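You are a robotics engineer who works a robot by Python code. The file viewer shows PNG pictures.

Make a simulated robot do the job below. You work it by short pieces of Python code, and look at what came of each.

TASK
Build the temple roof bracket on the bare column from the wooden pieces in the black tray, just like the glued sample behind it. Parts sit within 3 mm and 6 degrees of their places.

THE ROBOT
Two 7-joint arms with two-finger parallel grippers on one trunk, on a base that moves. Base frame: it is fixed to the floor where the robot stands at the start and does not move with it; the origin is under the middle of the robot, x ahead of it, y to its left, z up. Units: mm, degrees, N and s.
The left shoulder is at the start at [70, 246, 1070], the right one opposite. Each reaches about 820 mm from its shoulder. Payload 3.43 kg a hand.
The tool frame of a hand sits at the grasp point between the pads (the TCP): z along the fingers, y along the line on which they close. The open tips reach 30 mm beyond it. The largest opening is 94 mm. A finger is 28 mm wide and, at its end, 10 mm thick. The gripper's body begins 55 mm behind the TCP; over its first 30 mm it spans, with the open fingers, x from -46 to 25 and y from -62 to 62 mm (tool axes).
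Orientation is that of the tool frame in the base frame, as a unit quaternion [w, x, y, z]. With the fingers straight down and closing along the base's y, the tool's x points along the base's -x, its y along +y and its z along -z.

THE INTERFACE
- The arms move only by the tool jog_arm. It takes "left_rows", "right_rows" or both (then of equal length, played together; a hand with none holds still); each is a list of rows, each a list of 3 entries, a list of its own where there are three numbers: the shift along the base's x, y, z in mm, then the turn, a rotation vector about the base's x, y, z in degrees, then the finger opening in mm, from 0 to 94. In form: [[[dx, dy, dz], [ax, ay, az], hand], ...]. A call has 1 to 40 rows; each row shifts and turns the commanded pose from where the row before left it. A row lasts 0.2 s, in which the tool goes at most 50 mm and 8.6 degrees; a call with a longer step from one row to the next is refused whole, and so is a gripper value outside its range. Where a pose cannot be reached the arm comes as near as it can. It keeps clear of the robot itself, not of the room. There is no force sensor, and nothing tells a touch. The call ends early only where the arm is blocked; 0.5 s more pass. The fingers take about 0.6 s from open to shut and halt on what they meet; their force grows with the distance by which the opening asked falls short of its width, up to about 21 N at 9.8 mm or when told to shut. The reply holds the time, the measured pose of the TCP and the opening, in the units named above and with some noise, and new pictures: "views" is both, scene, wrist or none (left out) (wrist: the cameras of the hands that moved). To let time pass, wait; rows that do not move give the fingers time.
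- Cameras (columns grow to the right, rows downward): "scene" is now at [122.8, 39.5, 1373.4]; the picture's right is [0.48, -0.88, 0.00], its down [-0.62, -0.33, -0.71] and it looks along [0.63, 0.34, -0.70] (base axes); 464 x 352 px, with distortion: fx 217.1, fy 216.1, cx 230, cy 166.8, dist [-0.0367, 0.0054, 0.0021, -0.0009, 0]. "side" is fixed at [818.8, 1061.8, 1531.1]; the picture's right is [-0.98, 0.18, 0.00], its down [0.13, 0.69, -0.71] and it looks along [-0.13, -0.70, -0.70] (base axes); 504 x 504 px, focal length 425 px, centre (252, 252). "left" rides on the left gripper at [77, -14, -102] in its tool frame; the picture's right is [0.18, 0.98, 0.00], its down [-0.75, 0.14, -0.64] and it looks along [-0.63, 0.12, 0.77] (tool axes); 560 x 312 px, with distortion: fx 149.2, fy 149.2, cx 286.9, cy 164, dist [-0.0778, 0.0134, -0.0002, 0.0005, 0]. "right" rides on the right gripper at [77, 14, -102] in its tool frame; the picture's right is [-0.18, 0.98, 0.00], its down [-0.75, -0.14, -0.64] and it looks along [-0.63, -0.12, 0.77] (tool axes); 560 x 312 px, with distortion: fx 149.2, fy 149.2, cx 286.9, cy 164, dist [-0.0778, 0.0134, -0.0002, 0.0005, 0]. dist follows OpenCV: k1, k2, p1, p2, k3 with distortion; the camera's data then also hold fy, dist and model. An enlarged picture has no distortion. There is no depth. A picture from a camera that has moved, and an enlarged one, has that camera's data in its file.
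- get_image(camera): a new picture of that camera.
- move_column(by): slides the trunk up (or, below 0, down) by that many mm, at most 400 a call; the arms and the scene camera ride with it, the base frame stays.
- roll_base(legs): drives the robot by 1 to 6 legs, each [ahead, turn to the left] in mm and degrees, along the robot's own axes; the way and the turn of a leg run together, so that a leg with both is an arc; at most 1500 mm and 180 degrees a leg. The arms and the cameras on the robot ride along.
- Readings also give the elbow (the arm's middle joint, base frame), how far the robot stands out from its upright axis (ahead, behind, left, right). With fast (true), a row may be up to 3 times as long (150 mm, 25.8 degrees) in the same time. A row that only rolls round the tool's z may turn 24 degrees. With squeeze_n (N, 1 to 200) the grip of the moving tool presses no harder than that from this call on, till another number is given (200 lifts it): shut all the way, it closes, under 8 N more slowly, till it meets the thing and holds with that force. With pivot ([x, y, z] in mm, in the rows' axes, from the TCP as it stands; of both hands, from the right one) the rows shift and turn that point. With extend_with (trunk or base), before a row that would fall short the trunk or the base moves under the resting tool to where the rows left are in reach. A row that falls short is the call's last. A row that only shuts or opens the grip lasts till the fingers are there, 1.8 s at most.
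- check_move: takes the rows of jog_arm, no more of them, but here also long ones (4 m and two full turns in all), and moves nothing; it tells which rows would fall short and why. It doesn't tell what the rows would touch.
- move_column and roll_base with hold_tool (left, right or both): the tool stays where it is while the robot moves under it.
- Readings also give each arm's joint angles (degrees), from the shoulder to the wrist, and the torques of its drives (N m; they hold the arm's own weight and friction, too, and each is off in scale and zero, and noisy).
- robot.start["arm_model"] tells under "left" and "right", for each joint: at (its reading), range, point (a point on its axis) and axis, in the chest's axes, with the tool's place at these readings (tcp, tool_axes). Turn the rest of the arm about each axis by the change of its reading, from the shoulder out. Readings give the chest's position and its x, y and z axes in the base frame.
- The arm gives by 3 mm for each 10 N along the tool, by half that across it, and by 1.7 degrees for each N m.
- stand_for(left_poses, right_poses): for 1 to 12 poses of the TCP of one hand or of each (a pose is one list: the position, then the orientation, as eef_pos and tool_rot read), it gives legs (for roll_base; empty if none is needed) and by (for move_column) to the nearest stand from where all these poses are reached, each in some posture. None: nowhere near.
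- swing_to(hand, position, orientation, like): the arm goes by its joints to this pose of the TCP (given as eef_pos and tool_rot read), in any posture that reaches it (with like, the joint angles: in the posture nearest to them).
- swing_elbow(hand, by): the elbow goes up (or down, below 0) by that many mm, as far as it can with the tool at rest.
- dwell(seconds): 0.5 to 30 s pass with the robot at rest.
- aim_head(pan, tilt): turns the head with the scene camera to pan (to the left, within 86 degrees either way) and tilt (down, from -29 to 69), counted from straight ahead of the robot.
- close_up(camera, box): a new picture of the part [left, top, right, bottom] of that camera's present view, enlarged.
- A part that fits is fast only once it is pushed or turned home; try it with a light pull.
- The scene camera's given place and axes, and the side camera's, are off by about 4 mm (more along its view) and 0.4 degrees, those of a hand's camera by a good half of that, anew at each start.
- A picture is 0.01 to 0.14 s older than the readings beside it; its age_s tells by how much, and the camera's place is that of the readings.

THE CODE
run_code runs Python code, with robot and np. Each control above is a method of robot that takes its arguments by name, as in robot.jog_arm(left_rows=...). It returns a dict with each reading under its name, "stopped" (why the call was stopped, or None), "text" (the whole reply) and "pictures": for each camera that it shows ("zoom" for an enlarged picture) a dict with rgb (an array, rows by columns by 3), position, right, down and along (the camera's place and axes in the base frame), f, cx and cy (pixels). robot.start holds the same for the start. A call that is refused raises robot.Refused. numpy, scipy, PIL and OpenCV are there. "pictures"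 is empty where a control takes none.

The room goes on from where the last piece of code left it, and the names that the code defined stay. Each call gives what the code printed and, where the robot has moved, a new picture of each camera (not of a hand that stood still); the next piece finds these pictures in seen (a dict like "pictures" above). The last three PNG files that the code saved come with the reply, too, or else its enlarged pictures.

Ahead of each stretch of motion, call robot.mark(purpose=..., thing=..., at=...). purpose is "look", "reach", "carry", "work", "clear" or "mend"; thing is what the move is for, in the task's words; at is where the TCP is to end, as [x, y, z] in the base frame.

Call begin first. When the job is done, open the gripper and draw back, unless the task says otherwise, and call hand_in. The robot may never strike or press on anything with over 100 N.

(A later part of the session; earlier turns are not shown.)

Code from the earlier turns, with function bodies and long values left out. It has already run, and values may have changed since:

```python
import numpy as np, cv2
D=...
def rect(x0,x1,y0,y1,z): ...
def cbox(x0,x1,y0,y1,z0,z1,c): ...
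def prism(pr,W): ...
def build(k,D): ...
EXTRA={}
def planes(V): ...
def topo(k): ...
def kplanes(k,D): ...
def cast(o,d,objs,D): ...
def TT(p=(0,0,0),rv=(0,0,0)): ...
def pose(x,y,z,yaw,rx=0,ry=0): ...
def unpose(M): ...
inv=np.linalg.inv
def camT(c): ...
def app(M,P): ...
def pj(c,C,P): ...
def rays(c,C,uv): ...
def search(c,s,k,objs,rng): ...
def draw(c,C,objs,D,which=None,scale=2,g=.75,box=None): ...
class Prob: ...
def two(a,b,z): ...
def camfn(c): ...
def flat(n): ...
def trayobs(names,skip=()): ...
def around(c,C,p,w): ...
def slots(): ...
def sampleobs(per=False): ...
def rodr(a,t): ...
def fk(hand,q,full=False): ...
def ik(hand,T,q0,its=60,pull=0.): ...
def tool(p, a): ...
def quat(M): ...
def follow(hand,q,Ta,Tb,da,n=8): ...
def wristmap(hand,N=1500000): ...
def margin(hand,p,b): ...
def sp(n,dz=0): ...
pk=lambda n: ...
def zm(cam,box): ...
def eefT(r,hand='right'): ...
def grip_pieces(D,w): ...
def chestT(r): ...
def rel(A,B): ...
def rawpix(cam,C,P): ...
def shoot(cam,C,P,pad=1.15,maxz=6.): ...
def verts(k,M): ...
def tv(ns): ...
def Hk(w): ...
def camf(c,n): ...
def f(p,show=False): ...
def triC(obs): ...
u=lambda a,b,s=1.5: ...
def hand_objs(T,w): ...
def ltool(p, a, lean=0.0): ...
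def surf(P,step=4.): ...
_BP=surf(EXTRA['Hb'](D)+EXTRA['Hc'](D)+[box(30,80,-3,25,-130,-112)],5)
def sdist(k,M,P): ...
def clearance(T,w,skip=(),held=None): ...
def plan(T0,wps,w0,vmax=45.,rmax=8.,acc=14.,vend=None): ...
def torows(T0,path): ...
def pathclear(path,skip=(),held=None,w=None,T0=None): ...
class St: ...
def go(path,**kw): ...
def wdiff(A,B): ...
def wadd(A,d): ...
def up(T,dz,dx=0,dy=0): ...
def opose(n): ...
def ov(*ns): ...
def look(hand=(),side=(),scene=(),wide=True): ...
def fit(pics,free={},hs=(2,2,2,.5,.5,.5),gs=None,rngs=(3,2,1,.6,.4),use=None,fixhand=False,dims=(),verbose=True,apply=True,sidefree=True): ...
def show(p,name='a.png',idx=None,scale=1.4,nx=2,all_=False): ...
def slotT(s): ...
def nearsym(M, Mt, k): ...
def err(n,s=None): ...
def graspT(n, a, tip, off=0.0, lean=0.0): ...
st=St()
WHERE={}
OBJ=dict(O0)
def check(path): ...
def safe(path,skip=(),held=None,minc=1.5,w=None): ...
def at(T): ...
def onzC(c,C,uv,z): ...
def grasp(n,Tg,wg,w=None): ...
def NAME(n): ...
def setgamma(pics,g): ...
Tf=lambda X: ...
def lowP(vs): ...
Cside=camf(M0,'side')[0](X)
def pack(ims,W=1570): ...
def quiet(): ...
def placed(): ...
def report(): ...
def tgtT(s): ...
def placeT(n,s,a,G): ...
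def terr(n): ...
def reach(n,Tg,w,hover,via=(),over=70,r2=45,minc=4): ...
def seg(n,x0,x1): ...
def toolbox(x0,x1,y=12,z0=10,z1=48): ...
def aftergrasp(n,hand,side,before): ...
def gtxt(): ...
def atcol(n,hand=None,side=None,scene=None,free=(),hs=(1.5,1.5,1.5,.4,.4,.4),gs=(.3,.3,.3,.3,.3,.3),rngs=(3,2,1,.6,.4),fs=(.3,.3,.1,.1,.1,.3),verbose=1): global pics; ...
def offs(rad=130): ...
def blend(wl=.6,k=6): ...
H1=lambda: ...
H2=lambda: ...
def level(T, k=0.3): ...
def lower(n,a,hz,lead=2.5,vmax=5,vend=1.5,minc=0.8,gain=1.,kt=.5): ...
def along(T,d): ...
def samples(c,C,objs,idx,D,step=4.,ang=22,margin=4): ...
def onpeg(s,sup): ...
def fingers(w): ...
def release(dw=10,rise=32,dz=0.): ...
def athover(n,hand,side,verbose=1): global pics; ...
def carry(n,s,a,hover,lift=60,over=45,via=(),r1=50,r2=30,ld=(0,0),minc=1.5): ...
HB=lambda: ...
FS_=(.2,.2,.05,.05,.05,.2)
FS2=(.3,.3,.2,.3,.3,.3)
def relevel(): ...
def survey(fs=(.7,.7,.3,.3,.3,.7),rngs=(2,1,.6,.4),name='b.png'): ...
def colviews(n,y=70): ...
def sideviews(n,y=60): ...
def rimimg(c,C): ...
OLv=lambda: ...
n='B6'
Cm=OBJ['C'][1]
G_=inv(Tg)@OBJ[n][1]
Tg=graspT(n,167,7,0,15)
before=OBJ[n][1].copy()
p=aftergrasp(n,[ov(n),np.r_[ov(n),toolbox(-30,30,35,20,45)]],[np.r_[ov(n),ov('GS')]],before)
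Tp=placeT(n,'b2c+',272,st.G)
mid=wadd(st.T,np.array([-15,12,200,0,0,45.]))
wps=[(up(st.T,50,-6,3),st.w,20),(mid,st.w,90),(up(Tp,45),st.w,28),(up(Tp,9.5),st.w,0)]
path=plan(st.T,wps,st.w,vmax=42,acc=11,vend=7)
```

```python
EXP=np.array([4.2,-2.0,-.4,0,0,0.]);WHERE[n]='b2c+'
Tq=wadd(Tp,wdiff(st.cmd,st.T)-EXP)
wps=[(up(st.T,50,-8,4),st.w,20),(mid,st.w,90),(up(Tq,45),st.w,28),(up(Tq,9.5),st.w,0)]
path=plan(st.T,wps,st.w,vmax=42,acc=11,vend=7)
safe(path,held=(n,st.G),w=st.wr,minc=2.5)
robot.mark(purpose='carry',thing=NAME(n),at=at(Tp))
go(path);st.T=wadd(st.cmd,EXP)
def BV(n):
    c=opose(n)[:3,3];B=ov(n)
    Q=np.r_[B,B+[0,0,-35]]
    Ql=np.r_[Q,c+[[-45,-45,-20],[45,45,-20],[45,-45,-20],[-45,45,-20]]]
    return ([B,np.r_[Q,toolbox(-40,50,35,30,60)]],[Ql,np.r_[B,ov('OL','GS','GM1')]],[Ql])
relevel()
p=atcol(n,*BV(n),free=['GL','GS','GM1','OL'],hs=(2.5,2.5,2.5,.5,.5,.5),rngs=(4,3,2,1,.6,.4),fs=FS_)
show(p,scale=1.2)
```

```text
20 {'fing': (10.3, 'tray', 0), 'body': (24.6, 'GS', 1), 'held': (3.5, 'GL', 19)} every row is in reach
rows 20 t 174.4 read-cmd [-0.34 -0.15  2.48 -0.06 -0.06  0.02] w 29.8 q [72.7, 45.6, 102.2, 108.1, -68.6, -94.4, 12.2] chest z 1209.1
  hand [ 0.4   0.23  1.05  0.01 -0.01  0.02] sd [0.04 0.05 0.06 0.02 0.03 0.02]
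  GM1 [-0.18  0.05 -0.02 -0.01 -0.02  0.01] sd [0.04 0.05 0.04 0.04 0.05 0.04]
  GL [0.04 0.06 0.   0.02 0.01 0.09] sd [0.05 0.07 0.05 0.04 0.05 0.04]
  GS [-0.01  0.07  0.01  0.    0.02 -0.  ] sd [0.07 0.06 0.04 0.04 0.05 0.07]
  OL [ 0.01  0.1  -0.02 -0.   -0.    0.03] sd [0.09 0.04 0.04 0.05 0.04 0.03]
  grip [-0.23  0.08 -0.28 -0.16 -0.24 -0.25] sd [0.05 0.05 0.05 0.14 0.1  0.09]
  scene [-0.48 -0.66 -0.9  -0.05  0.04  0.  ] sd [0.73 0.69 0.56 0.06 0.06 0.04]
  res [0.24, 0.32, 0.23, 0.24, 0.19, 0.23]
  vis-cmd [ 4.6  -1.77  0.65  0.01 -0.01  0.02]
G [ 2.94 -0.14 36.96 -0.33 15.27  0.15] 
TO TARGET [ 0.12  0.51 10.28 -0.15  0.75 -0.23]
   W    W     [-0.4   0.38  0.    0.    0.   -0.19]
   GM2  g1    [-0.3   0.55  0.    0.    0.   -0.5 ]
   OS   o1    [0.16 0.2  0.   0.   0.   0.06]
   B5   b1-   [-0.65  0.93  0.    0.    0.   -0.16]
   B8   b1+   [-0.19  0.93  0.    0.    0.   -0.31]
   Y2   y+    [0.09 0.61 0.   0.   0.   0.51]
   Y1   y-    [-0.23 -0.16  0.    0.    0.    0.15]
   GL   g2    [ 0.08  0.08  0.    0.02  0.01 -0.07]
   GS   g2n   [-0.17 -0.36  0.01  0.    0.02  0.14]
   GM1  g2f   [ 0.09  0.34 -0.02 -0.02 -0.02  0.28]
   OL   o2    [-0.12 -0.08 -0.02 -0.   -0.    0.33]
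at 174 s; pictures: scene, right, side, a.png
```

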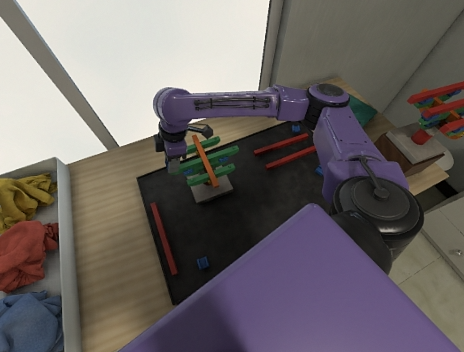

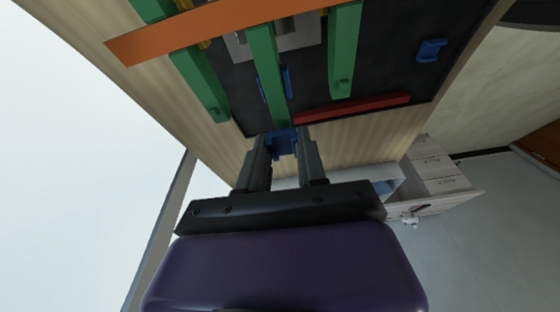

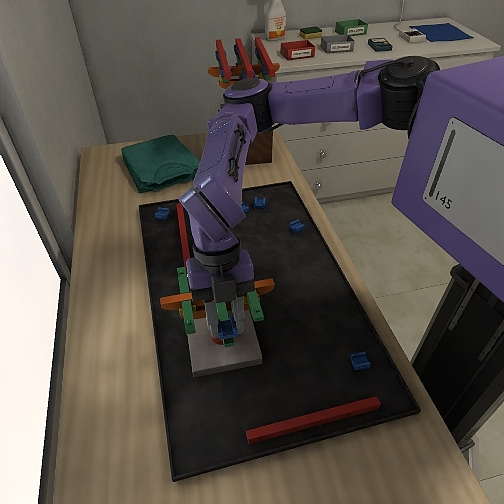

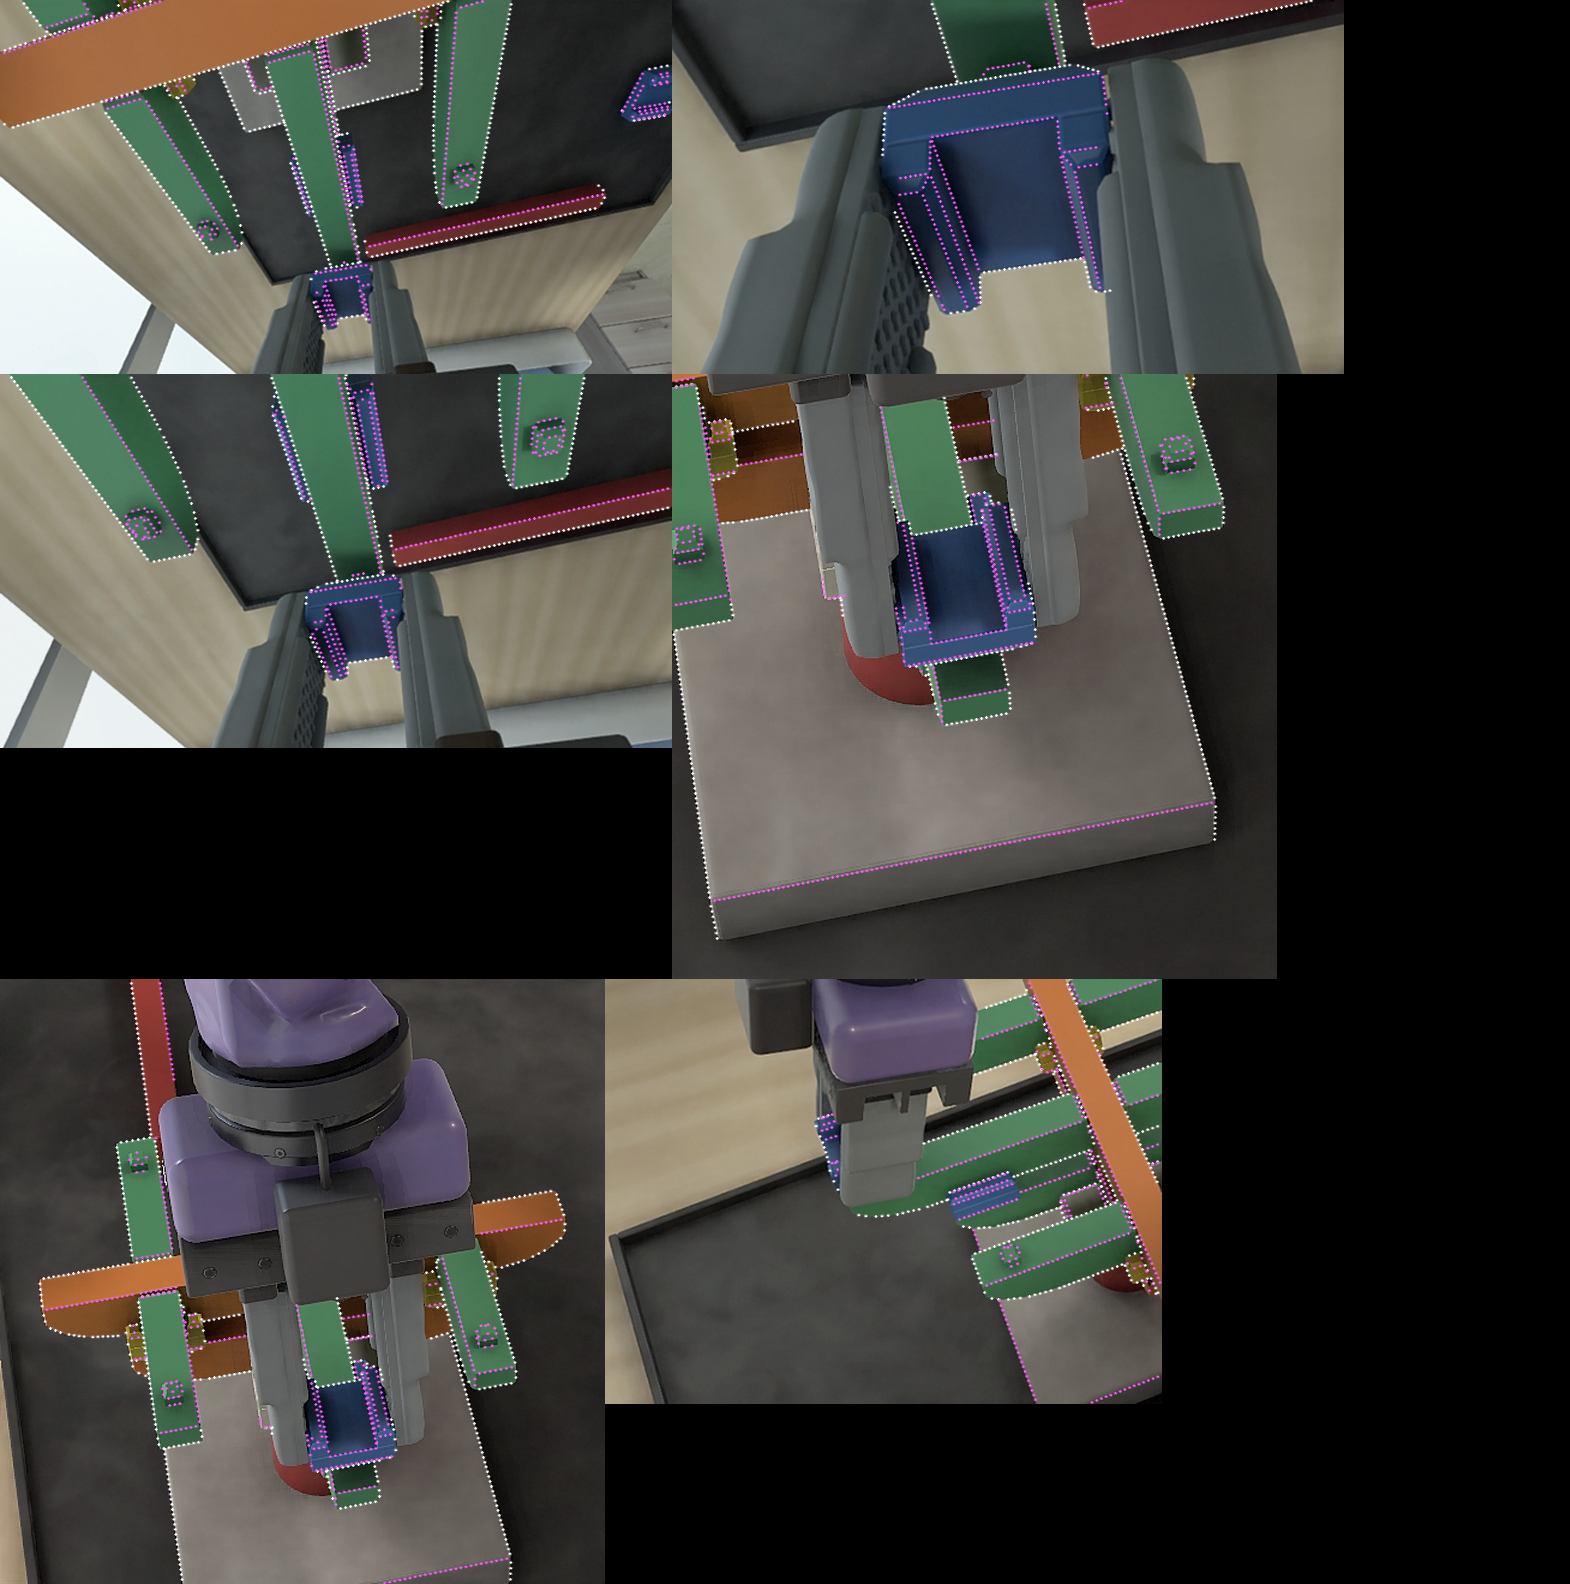

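```python
relevel();onpeg('b2c+','GL');print(terr(n))
lower(n,272,3,gain=.5)
TOP=['GL','GS','GM1','OL']
p=atcol(n,*BV(n),free=TOP,hs=(1,1,1,.3,.3,.3),gs=(.1,)*6,rngs=(2,1,.6,.4),fs=FS2)
show(p,idx=[2,3],scale=1.2)
```

```text
target b2c+ [ 0.21  0.08  0.   -0.07]
[ 0.24  0.46 10.28 -0.15  0.75 -0.32]
{'fing': (6.9, 'GL', 3), 'body': (30.0, 'B1', 0), 'held': (-2.8, 'GL', 3)}
rows 4 t 175.4 read-cmd [ 1.28  0.24  1.87  0.27 -0.24 -0.3 ] w 29.8 q [71.8, 46.0, 101.8, 108.5, -70.6, -92.9, 11.6] chest z 1209.0
  hand [-0.08 -0.4  -0.45  0.19 -0.27 -0.19] sd [0.03 0.06 0.06 0.02 0.03 0.02]
  GM1 [ 0.11  0.01 -0.03 -0.   -0.26 -0.01] sd [0.08 0.07 0.09 0.08 0.16 0.04]
  GL [ 0.04 -0.05 -0.1   0.03  0.03  0.03] sd [0.08 0.11 0.13 0.1  0.14 0.05]
  GS [-0.05  0.05  0.02  0.05  0.16  0.01] sd [0.08 0.09 0.14 0.13 0.12 0.08]
  OL [-0.   -0.05 -0.07 -0.15 -0.02 -0.01] sd [0.1  0.08 0.08 0.18 0.06 0.03]
  grip [ 0.04 -0.04  0.04 -0.   -0.01  0.02] sd [0.04 0.03 0.04 0.08 0.07 0.07]
  scene [-0.53 -0.86 -0.47 -0.05  0.05  0.01] sd [0.75 0.7  0.58 0.06 0.06 0.05]
  res [0.24, 0.3, 0.23, 0.23, 0.16, 0.22]
  vis-cmd [ 4.52 -2.17  0.2   0.2  -0.28 -0.17]
G [ 2.97 -0.1  36.91 -0.33 15.28  0.13] 
TO TARGET [ 0.18 -0.09  2.61  0.1   0.1  -0.34]
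   W    W     [-0.4   0.38  0.    0.    0.   -0.19]
   GM2  g1    [-0.3   0.55  0.    0.    0.   -0.5 ]
   OS   o1    [0.16 0.2  0.   0.   0.   0.06]
   B5   b1-   [-0.65  0.93  0.    0.    0.   -0.16]
   B8   b1+   [-0.19  0.93  0.    0.    0.   -0.31]
   Y2   y+    [0.09 0.61 0.   0.   0.   0.51]
   Y1   y-    [-0.23 -0.16  0.    0.    0.    0.15]
   GL   g2    [ 0.12  0.03 -0.1   0.03  0.02 -0.04]
   GS   g2n   [-0.21 -0.31  0.02  0.05  0.16  0.15]
   GM1  g2f   [ 0.2   0.35 -0.03 -0.01 -0.26  0.27]
   OL   o2    [-0.12 -0.13 -0.07 -0.15 -0.01  0.32]
at 175 s; pictures: scene, right, side, a.png
```

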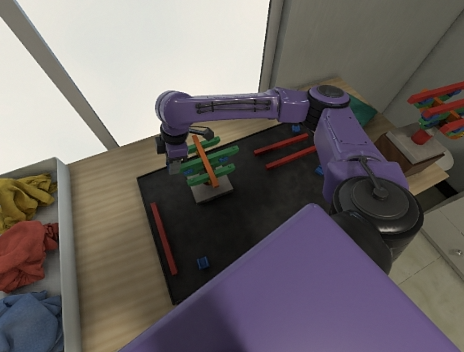

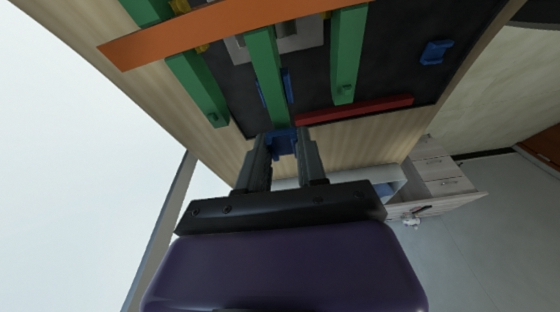

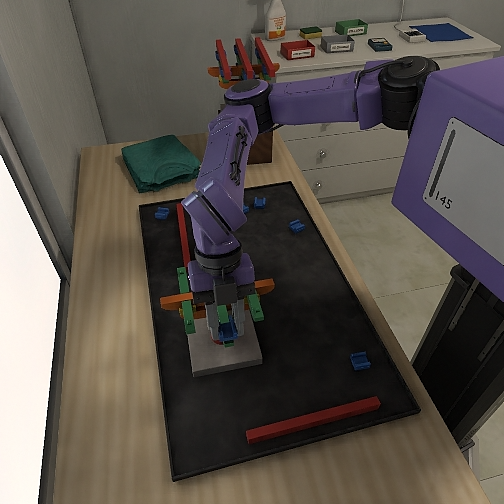

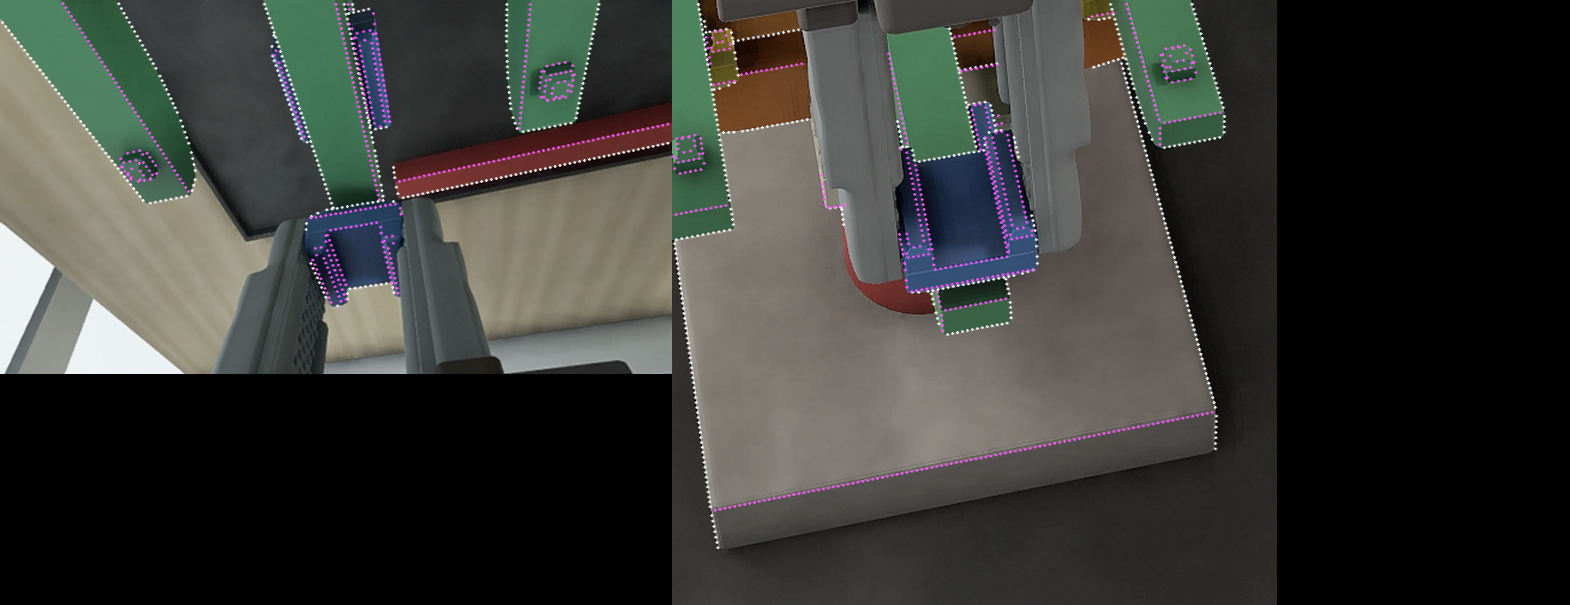

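```python
def seatblock(n,a=272,hz=.35,rise=27):
    relevel()
    lower(n,a,hz,gain=.4,kt=.2)
    p=atcol(n,*BV(n),free=TOP,hs=(1,1,1,.3,.3,.3),gs=(.1,)*6,rngs=(2,1,.6,.4),fs=FS2,verbose=0)
    e=terr(n);tilt=max(np.abs(err(m)[[2,3]]).max() for m in ('GL','GS','GM1'))
    ok=np.abs(e[:2]).max()<.8 and -.6<e[2]<1.6 and np.abs(e[3:]).max()<1.5 and tilt<.5
    if not ok: print('NOT RELEASED',e,tilt);return p
    relevel()
    release(10,rise,dz=max(0,e[2]-.3) if e[2]>.7 else 0.)
    relevel()
    p=atcol(n,*BV(n),free=TOP+[n],fs=(.4,.4,.4,.4,.4,.6),verbose=0)
    return p
_rep=report
def report():
    for m in placed():
        if m not in('W','GM2','OS','B5','B8','Y1','Y2'): print('   %-4s %-5s'%(m,WHERE[m]),err(m).round(2))
p=seatblock(n)
show(p,idx=[2,3],scale=1.2)
```

```text
{'fing': (6.9, 'GL', 0), 'body': (30.0, 'B1', 0), 'held': (-1.9, 'GL', 0)}
rows 3 t 176.1 read-cmd [ 1.35 -0.21  2.03  0.28 -0.29  0.13] w 29.8 q [71.6, 45.9, 101.7, 108.3, -70.7, -92.6, 10.9] chest z 1209.1
G [ 2.98 -0.11 36.91 -0.33 15.29  0.16] 
TO TARGET [0.38 0.05 0.17 0.09 0.12 0.1 ]
   GL   g2    [ 0.12  0.05 -0.13  0.04  0.04 -0.03]
   GS   g2n   [-0.21 -0.34  0.04  0.01  0.18  0.15]
   GM1  g2f   [ 0.2   0.33 -0.08 -0.02 -0.26  0.27]
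   OL   o2    [-0.09 -0.14 -0.1  -0.18  0.01  0.31]
{'fing': (4.7, 'B6', 0), 'body': (30.0, 'B1', 0)}
rows 5 t 177.7 read-cmd [ 0.65 -1.21  2.03  0.28 -0.29  0.13] w 39.9 q [73.8, 46.3, 103.1, 109.3, -67.1, -95.9, 12.9] chest z 1210.7
   GL   g2    [ 0.06  0.02 -0.07  0.01  0.07 -0.07]
   GS   g2n   [-0.15 -0.47  0.14 -0.15  0.17  0.2 ]
   GM1  g2f   [ 0.24  0.31 -0.05 -0.05 -0.37  0.29]
   OL   o2    [-0.13 -0.16 -0.11 -0.12 -0.02  0.34]
   B6   b2c+  [ 0.52  0.01  0.1  -0.11  0.22  0.17]
at 178 s; pictures: scene, right, side, a.png
```

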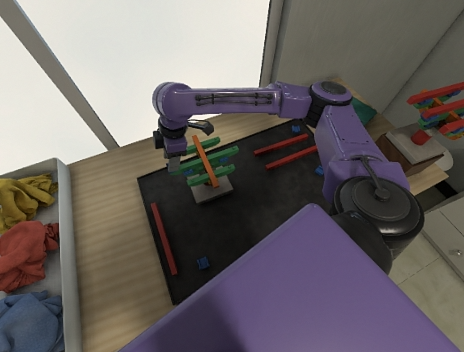

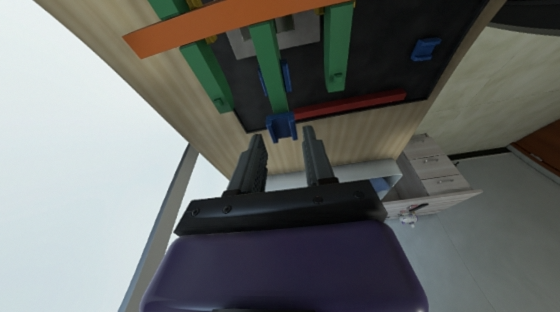

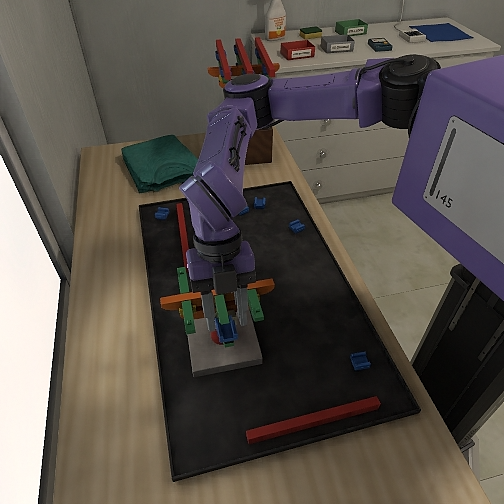

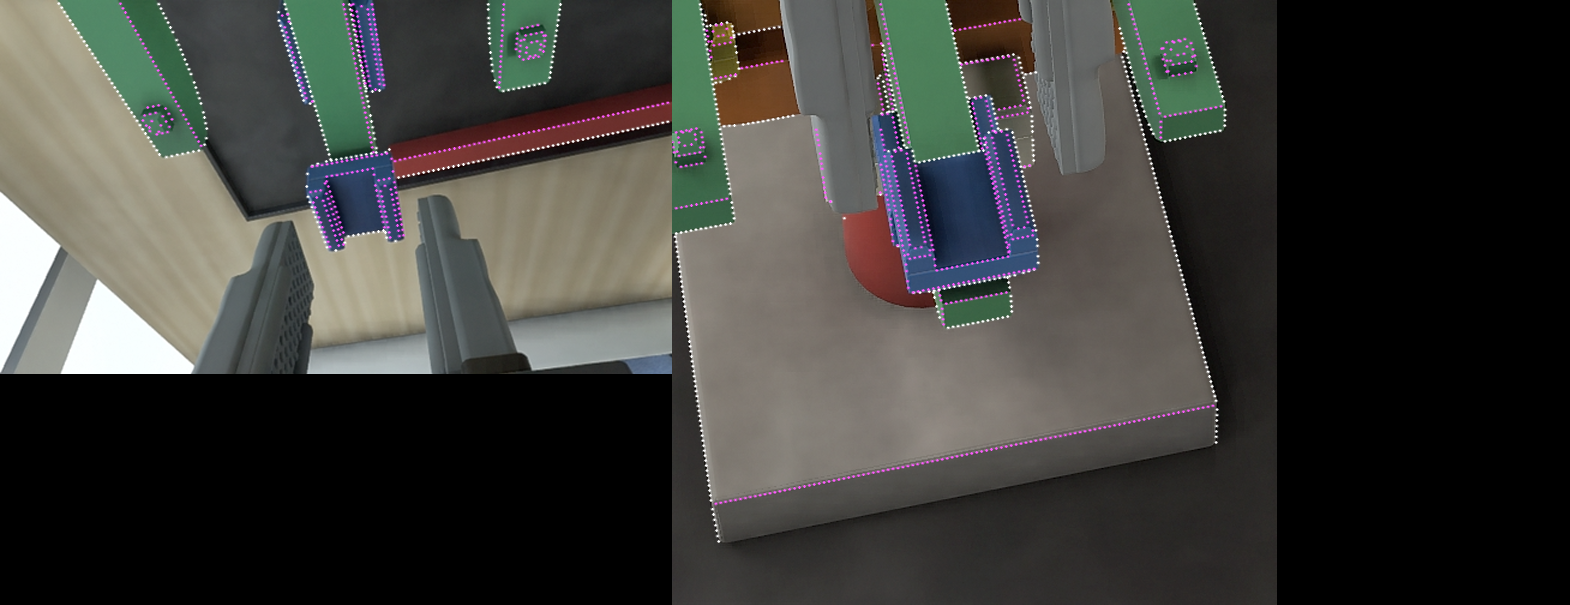

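```python
relevel();TOP=TOP+['B6']
n='B1'
Tg=graspT(n,338,5.5)
pc=look(side=[np.r_[ov('B1'),ov('B2','B3','B4'),ov('R1','R2')]],scene=[np.r_[ov('B1'),ov('B1')+[50,-50,0],ov('B1')+[-50,50,0]]],wide=False)
p=fit(pc,free={m:(2,2,.02,.02,.02,2) for m in ['B1','B2','B3','B4','R1','R2']},fixhand=True,rngs=(4,2,1),apply=False)
show(p,scale=1.5)
wps=[(up(st.T,22,5,-25),42,20),(tool([865,330,1000],315),42,120),(up(Tg,90),42,60),(up(Tg,26),42,0)]
path=plan(st.T,wps,st.w,vmax=48,acc=14,vend=9)
print(len(path),check(path))
for M,w in path: print(at(M),clearance(M,w))
```

```text
R1 [ 0.04  0.11 -0.   -0.    0.   -0.04] sd [0.11 0.41 0.02 0.02 0.02 0.07]
  R2 [-0.06 -0.   -0.    0.    0.    0.04] sd [0.23 2.   0.02 0.02 0.02 0.13]
  B1 [ 0.05  0.06  0.   -0.   -0.    0.11] sd [0.25 0.27 0.02 0.02 0.02 0.76]
  B2 [ 0.35  0.23 -0.   -0.    0.    0.24] sd [1.25 0.74 0.02 0.02 0.02 1.82]
  B3 [-0.09  0.19 -0.   -0.   -0.    0.02] sd [0.29 0.49 0.02 0.02 0.02 1.42]
  B4 [ 0.15  0.07 -0.   -0.    0.   -0.07] sd [0.4  0.27 0.02 0.02 0.02 1.27]
  scene [-0.17  0.15 -0.5   0.01 -0.01  0.01] sd [1.17 1.07 1.4  0.07 0.07 0.07]
  res [0.19, 0.13]
18 every row is in reach
[785.2, 637.9, 998.3] {'fing': (14.8, 'B6'), 'body': (30.0, 'B1')}
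[788.7, 621.6, 1010.1] {'fing': (29.0, 'B6'), 'body': (30.0, 'B1')}
[794.6, 597.6, 1014.3] {'fing': (30.0, 'B1'), 'body': (30.0, 'B1')}
[806.1, 554.1, 1012.0] {'fing': (30.0, 'B1'), 'body': (30.0, 'B1')}
[817.9, 509.2, 1009.6] {'fing': (30.0, 'B1'), 'body': (30.0, 'B1')}
[829.7, 464.3, 1007.2] {'fing': (30.0, 'B1'), 'body': (30.0, 'B1')}
[841.3, 419.4, 1004.1] {'fing': (30.0, 'B1'), 'body': (30.0, 'B1')}
[852.1, 374.6, 997.6] {'fing': (30.0, 'B1'), 'body': (30.0, 'B1')}
[861.7, 330.9, 987.4] {'fing': (30.0, 'B1'), 'body': (30.0, 'B1')}
[870.3, 287.4, 973.3] {'fing': (30.0, 'B1'), 'body': (30.0, 'B1')}
[877.6, 245.1, 955.6] {'fing': (30.0, 'B1'), 'body': (30.0, 'B1')}
[883.9, 204.0, 934.8] {'fing': (30.0, 'B1'), 'body': (30.0, 'B1')}
[890.0, 163.7, 913.9] {'fing': (30.0, 'B1'), 'body': (30.0, 'B1')}
[894.3, 135.1, 890.6] {'fing': (30.0, 'B1'), 'body': (30.0, 'B1')}
[896.5, 120.4, 864.4] {'fing': (30.0, 'B1'), 'body': (30.0, 'B1')}
[897.2, 115.7, 843.1] {'fing': (27.8, 'B1'), 'body': (30.0, 'B1')}
[897.3, 115.1, 829.8] {'fing': (15.5, 'B1'), 'body': (30.0, 'B1')}
[897.3, 115.1, 824.8] {'fing': (12.0, 'B1'), 'body': (30.0, 'B1')}
at 178 s; pictures: scene, side, a.png
```

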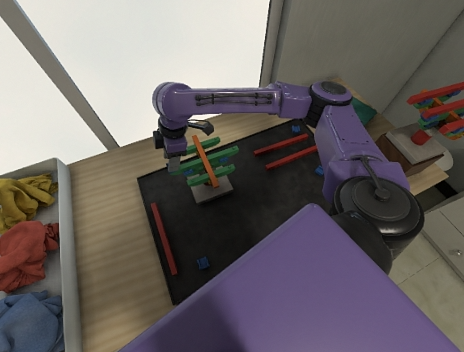

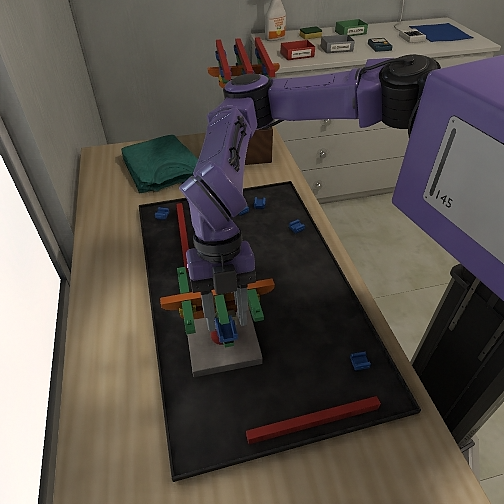

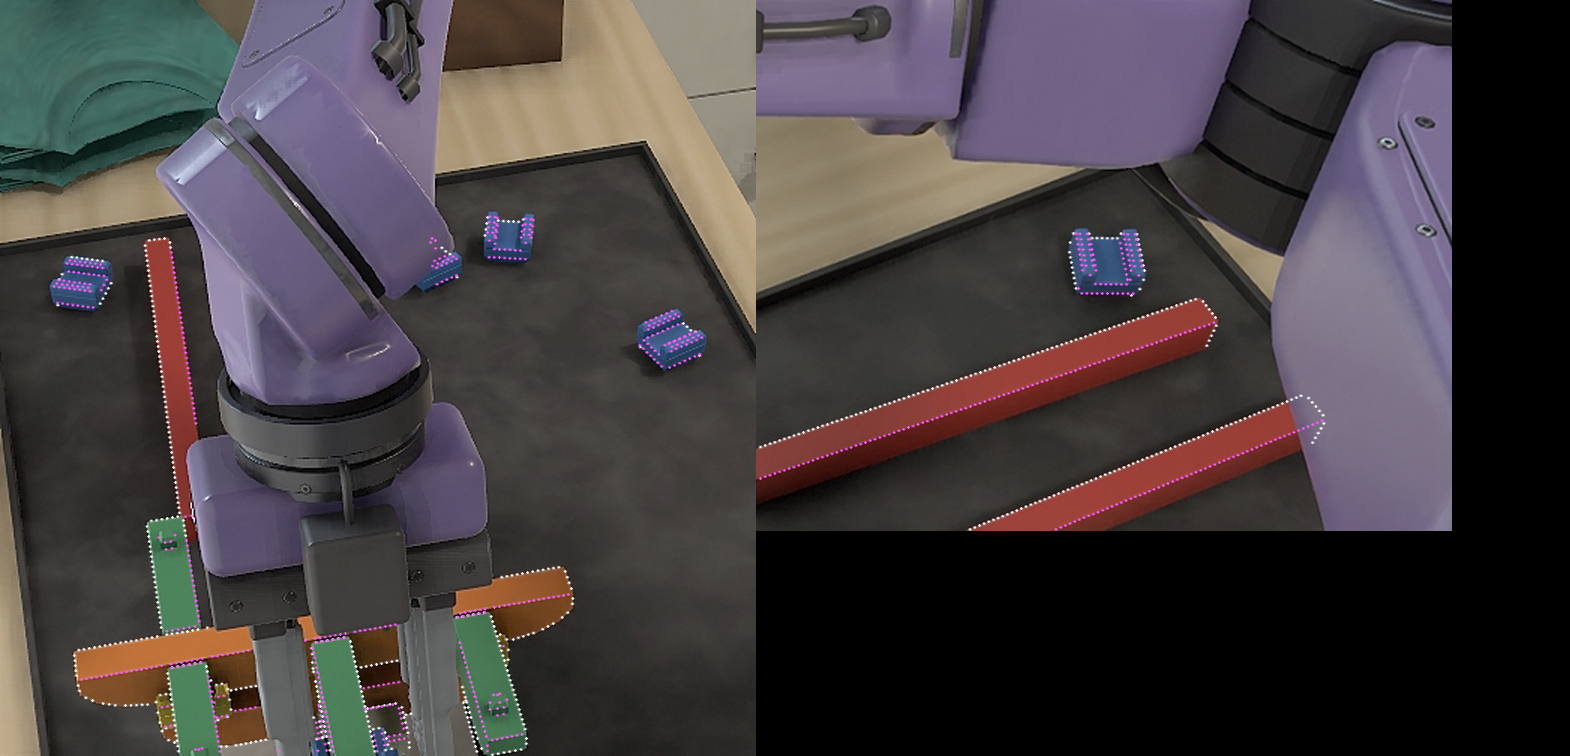

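```python
def bp(u,v,z):
    d=Cside[:3,:3]@np.array([(u-252)/425,(v-252)/425,1]);return Cside[:3,3]+d*(z-Cside[2,3])/d[2]
print(bp(81,150,760),bp(70,270,760),bp(45,480,760))
wall=min(bp(81,150,760)[0],bp(70,270,760)[0])
print(app(Tg,_BP)[:,0].max())
assert wall-app(Tg,_BP)[:,0].max()>30
safe(path,minc=5)
robot.mark(purpose='reach',thing=NAME(n),at=at(Tg))
go(path)
BH=lambda:([ov(n),np.r_[ov(n),toolbox(-30,30,35,20,45)]],[np.r_[ov(n),ov(n)+[40,40,0],ov(n)+[-40,-40,0]]])
p=athover(n,*BH(),verbose=2)
print(unpose(OBJ[n][1]))
show(p,scale=1.3)
```

```text
[1158.268 -297.981  760.   ] [1130.38   273.726  760.   ] [1115.867  763.081  760.   ]
991.9109127825127
18 {'fing': (12.0, 'B1', 17), 'body': (30.0, 'B1', 0)} every row is in reach
rows 18 t 181.7 read-cmd [ 0.52 -0.49  1.48  0.07  0.19  0.24] w 41.9 q [55.8, 70.8, 102.1, 52.4, -63.7, -79.4, -140.8] chest z 1207.0
  hand [-2.04  0.57 -1.32 -0.18 -0.21  0.24] sd [0.21 0.23 0.16 0.19 0.16 0.12]
  B1 [-0.26 -0.04  0.    0.    0.    0.28] sd [0.11 0.16 0.02 0.02 0.02 0.15]
  v 0 right R1:29/0.16 R2:4/0.17 B1:101/0.33
  v 1 right B1:442/0.57
  v 2 right R1:58/0.27 R2:8/0.08 B1:253/0.40
  v 3 side R1:162/0.20 R2:25/0.32 B1:69/0.41
  vis-cmd [ 1.85 -2.87 -0.8   0.11 -0.06  0.48]
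[897.009 115.108 763.345 158.384  -0.     -0.001]
at 182 s; pictures: scene, right, side, a.png
```

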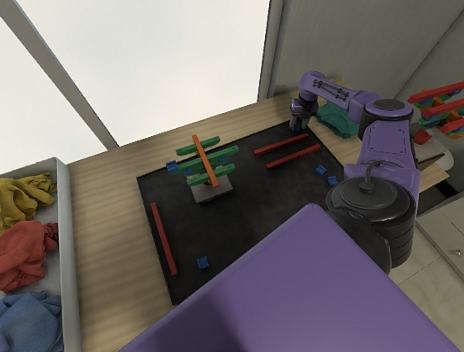

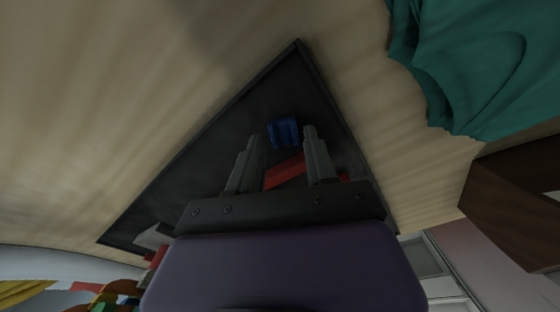

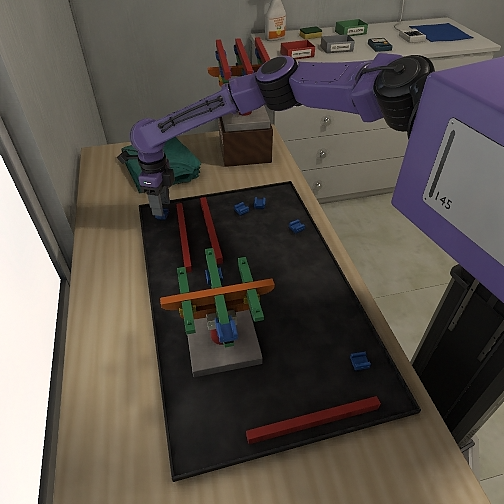

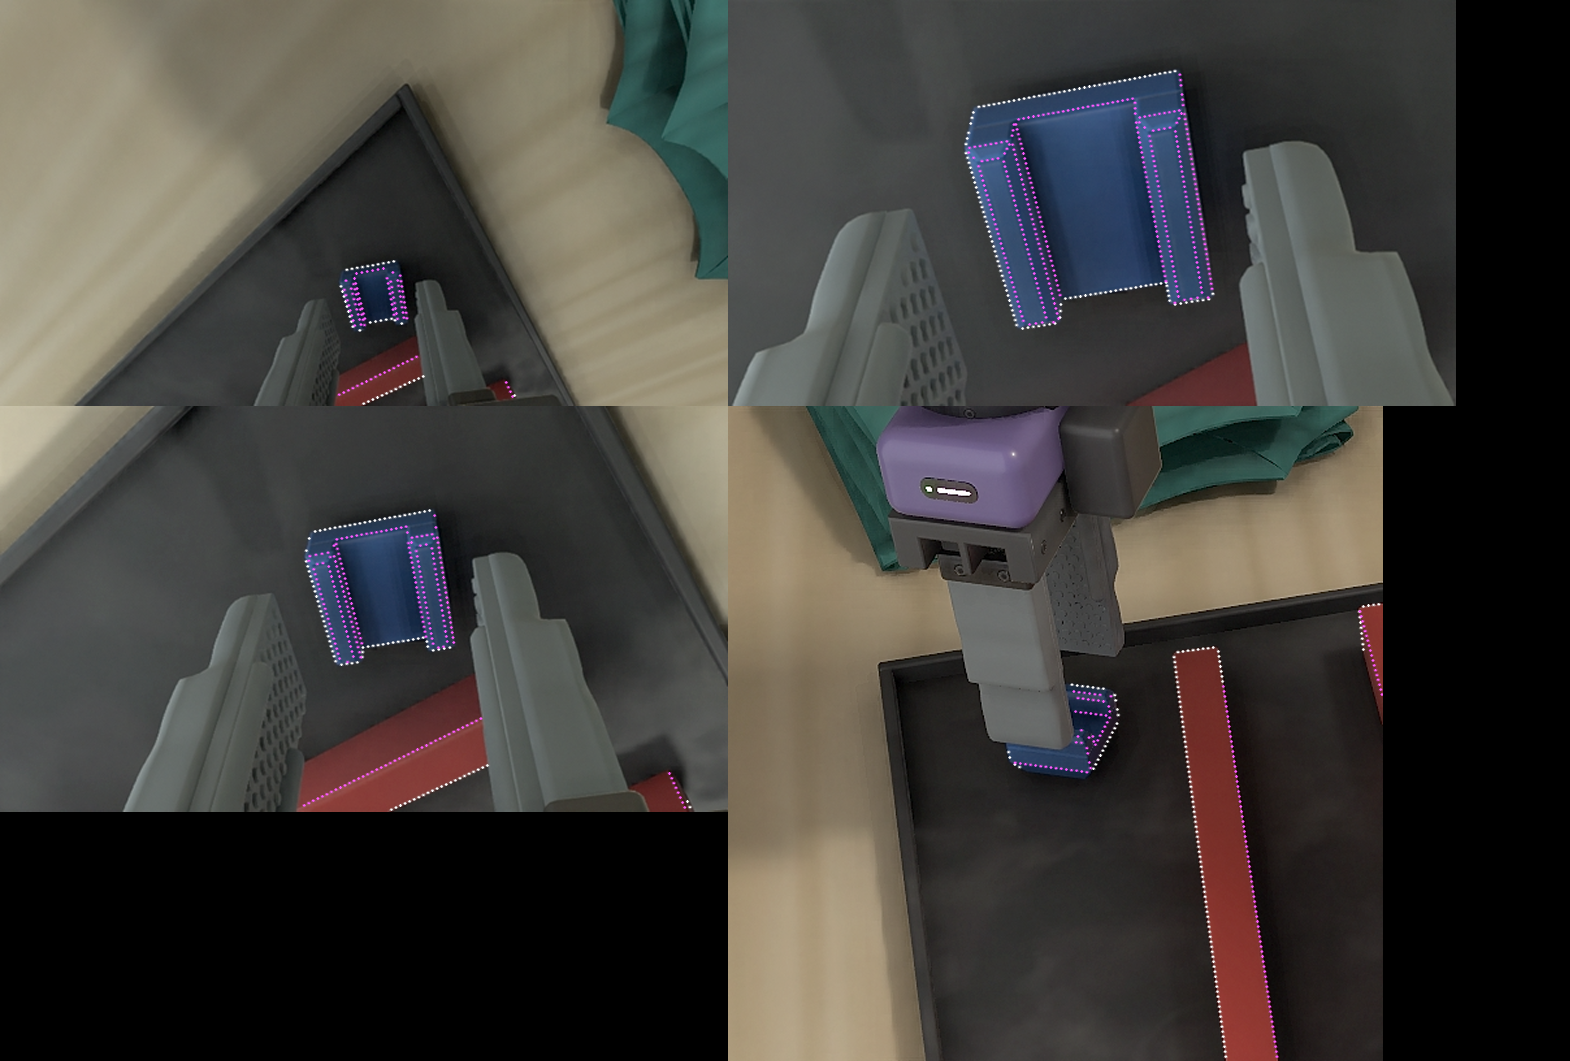

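```python
Tg=graspT(n,338,5.5);before=OBJ[n][1].copy()
grasp(n,Tg,24.5)
p=aftergrasp(n,*BH(),before)
assert np.abs(wdiff(before,opose(n))).max()<2.5
relevel();onpeg('b2c-','GL')
EXP=np.array([3.9,-2.2,0,0,0,0.])
carry(n,'b2c-',272,9.5,lift=90,over=42,via=[(tool([815,340,1005],285),90)],r1=60,r2=30,ld=(-5,15),minc=2.5)
relevel()
p=atcol(n,*BV(n),free=TOP,hs=(2.5,2.5,2.5,.5,.5,.5),rngs=(4,3,2,1,.6,.4),fs=FS_)
show(p,scale=1.2)
```

```text
5 {'fing': (5.5, 'tray', 4), 'body': (30.0, 'B1', 0)} every row is in reach
rows 6 t 183.5 read-cmd [ 1.04 -0.58 -0.14  0.2   0.39  0.2 ] w 29.6 q [51.4, 65.3, 107.0, 44.4, -65.3, -78.6, -144.6] chest z 1210.0
  hand [ 1.58  0.16 -0.34 -0.09  0.19  0.17] sd [0.25 0.32 0.34 0.31 0.33 0.33]
  grip [ 1.25 -0.1   0.92 -0.02  0.02  0.06] sd [0.12 0.08 0.15 0.2  0.16 0.1 ]
  res [0.29, 0.28, 0.3, 0.26]
  vis-cmd [ 3.43 -2.71 -1.13  0.03  0.13  0.65]
G [-1.25 -0.1  34.58  0.02  0.02 -0.06] moved [ 0.34  0.66  0.59 -0.08  0.17  0.22]
target b2c- [-0.06  0.02  0.   -0.07]
18 {'fing': (10.8, 'tray', 0), 'body': (30.0, 'B2', 0), 'held': (2.5, 'GL', 17)} every row is in reach
rows 18 t 187.5 read-cmd [ 1.21 -0.21  1.18  0.08 -0.11  0.26] w 29.6 q [66.7, 71.7, 107.8, 117.9, -63.6, -108.6, 2.9] chest z 1210.2
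  hand [-0.23  0.23 -1.03 -0.06 -0.22  0.2 ] sd [0.05 0.1  0.11 0.06 0.04 0.03]
  GM1 [-0.15  0.07 -0.01  0.03 -0.01 -0.02] sd [0.04 0.06 0.04 0.04 0.05 0.04]
  GL [ 0.02 -0.02  0.02 -0.03  0.   -0.02] sd [0.03 0.06 0.04 0.04 0.05 0.03]
  GS [ 0.01  0.03 -0.02  0.01  0.03 -0.03] sd [0.03 0.06 0.04 0.04 0.05 0.03]
  OL [-0.01  0.19 -0.03  0.01 -0.   -0.01] sd [0.08 0.04 0.04 0.05 0.04 0.04]
  grip [ 0.18 -0.06 -0.12 -0.06 -0.1  -0.02] sd [0.07 0.06 0.1  0.16 0.14 0.09]
  B6 [ 0.14 -0.04  0.   -0.    0.01 -0.  ] sd [0.06 0.08 0.05 0.05 0.05 0.17]
  scene [ 0.2  -0.57 -0.94 -0.04 -0.01  0.  ] sd [0.57 0.48 0.44 0.04 0.05 0.03]
  res [0.28, 0.37, 0.26, 0.2, 0.17, 0.19]
  vis-cmd [ 3.67 -1.97 -1.03 -0.06 -0.22  0.2 ]
G [-1.43 -0.16 34.7   0.08 -0.08 -0.04] 
TO TARGET [-0.1   0.32  8.34 -0.07 -0.17  0.18]
   GL   g2    [ 0.08  0.01  0.02 -0.03  0.01 -0.09]
   GS   g2n   [-0.15 -0.44 -0.02  0.02  0.03  0.16]
   GM1  g2f   [ 0.1   0.39 -0.01  0.03 -0.01  0.27]
   OL   o2    [-0.14  0.04 -0.03  0.01 -0.    0.34]
   B6   b2c+  [ 0.66 -0.04  0.    0.    0.01  0.17]
at 188 s; pictures: scene, right, side, a.png
```

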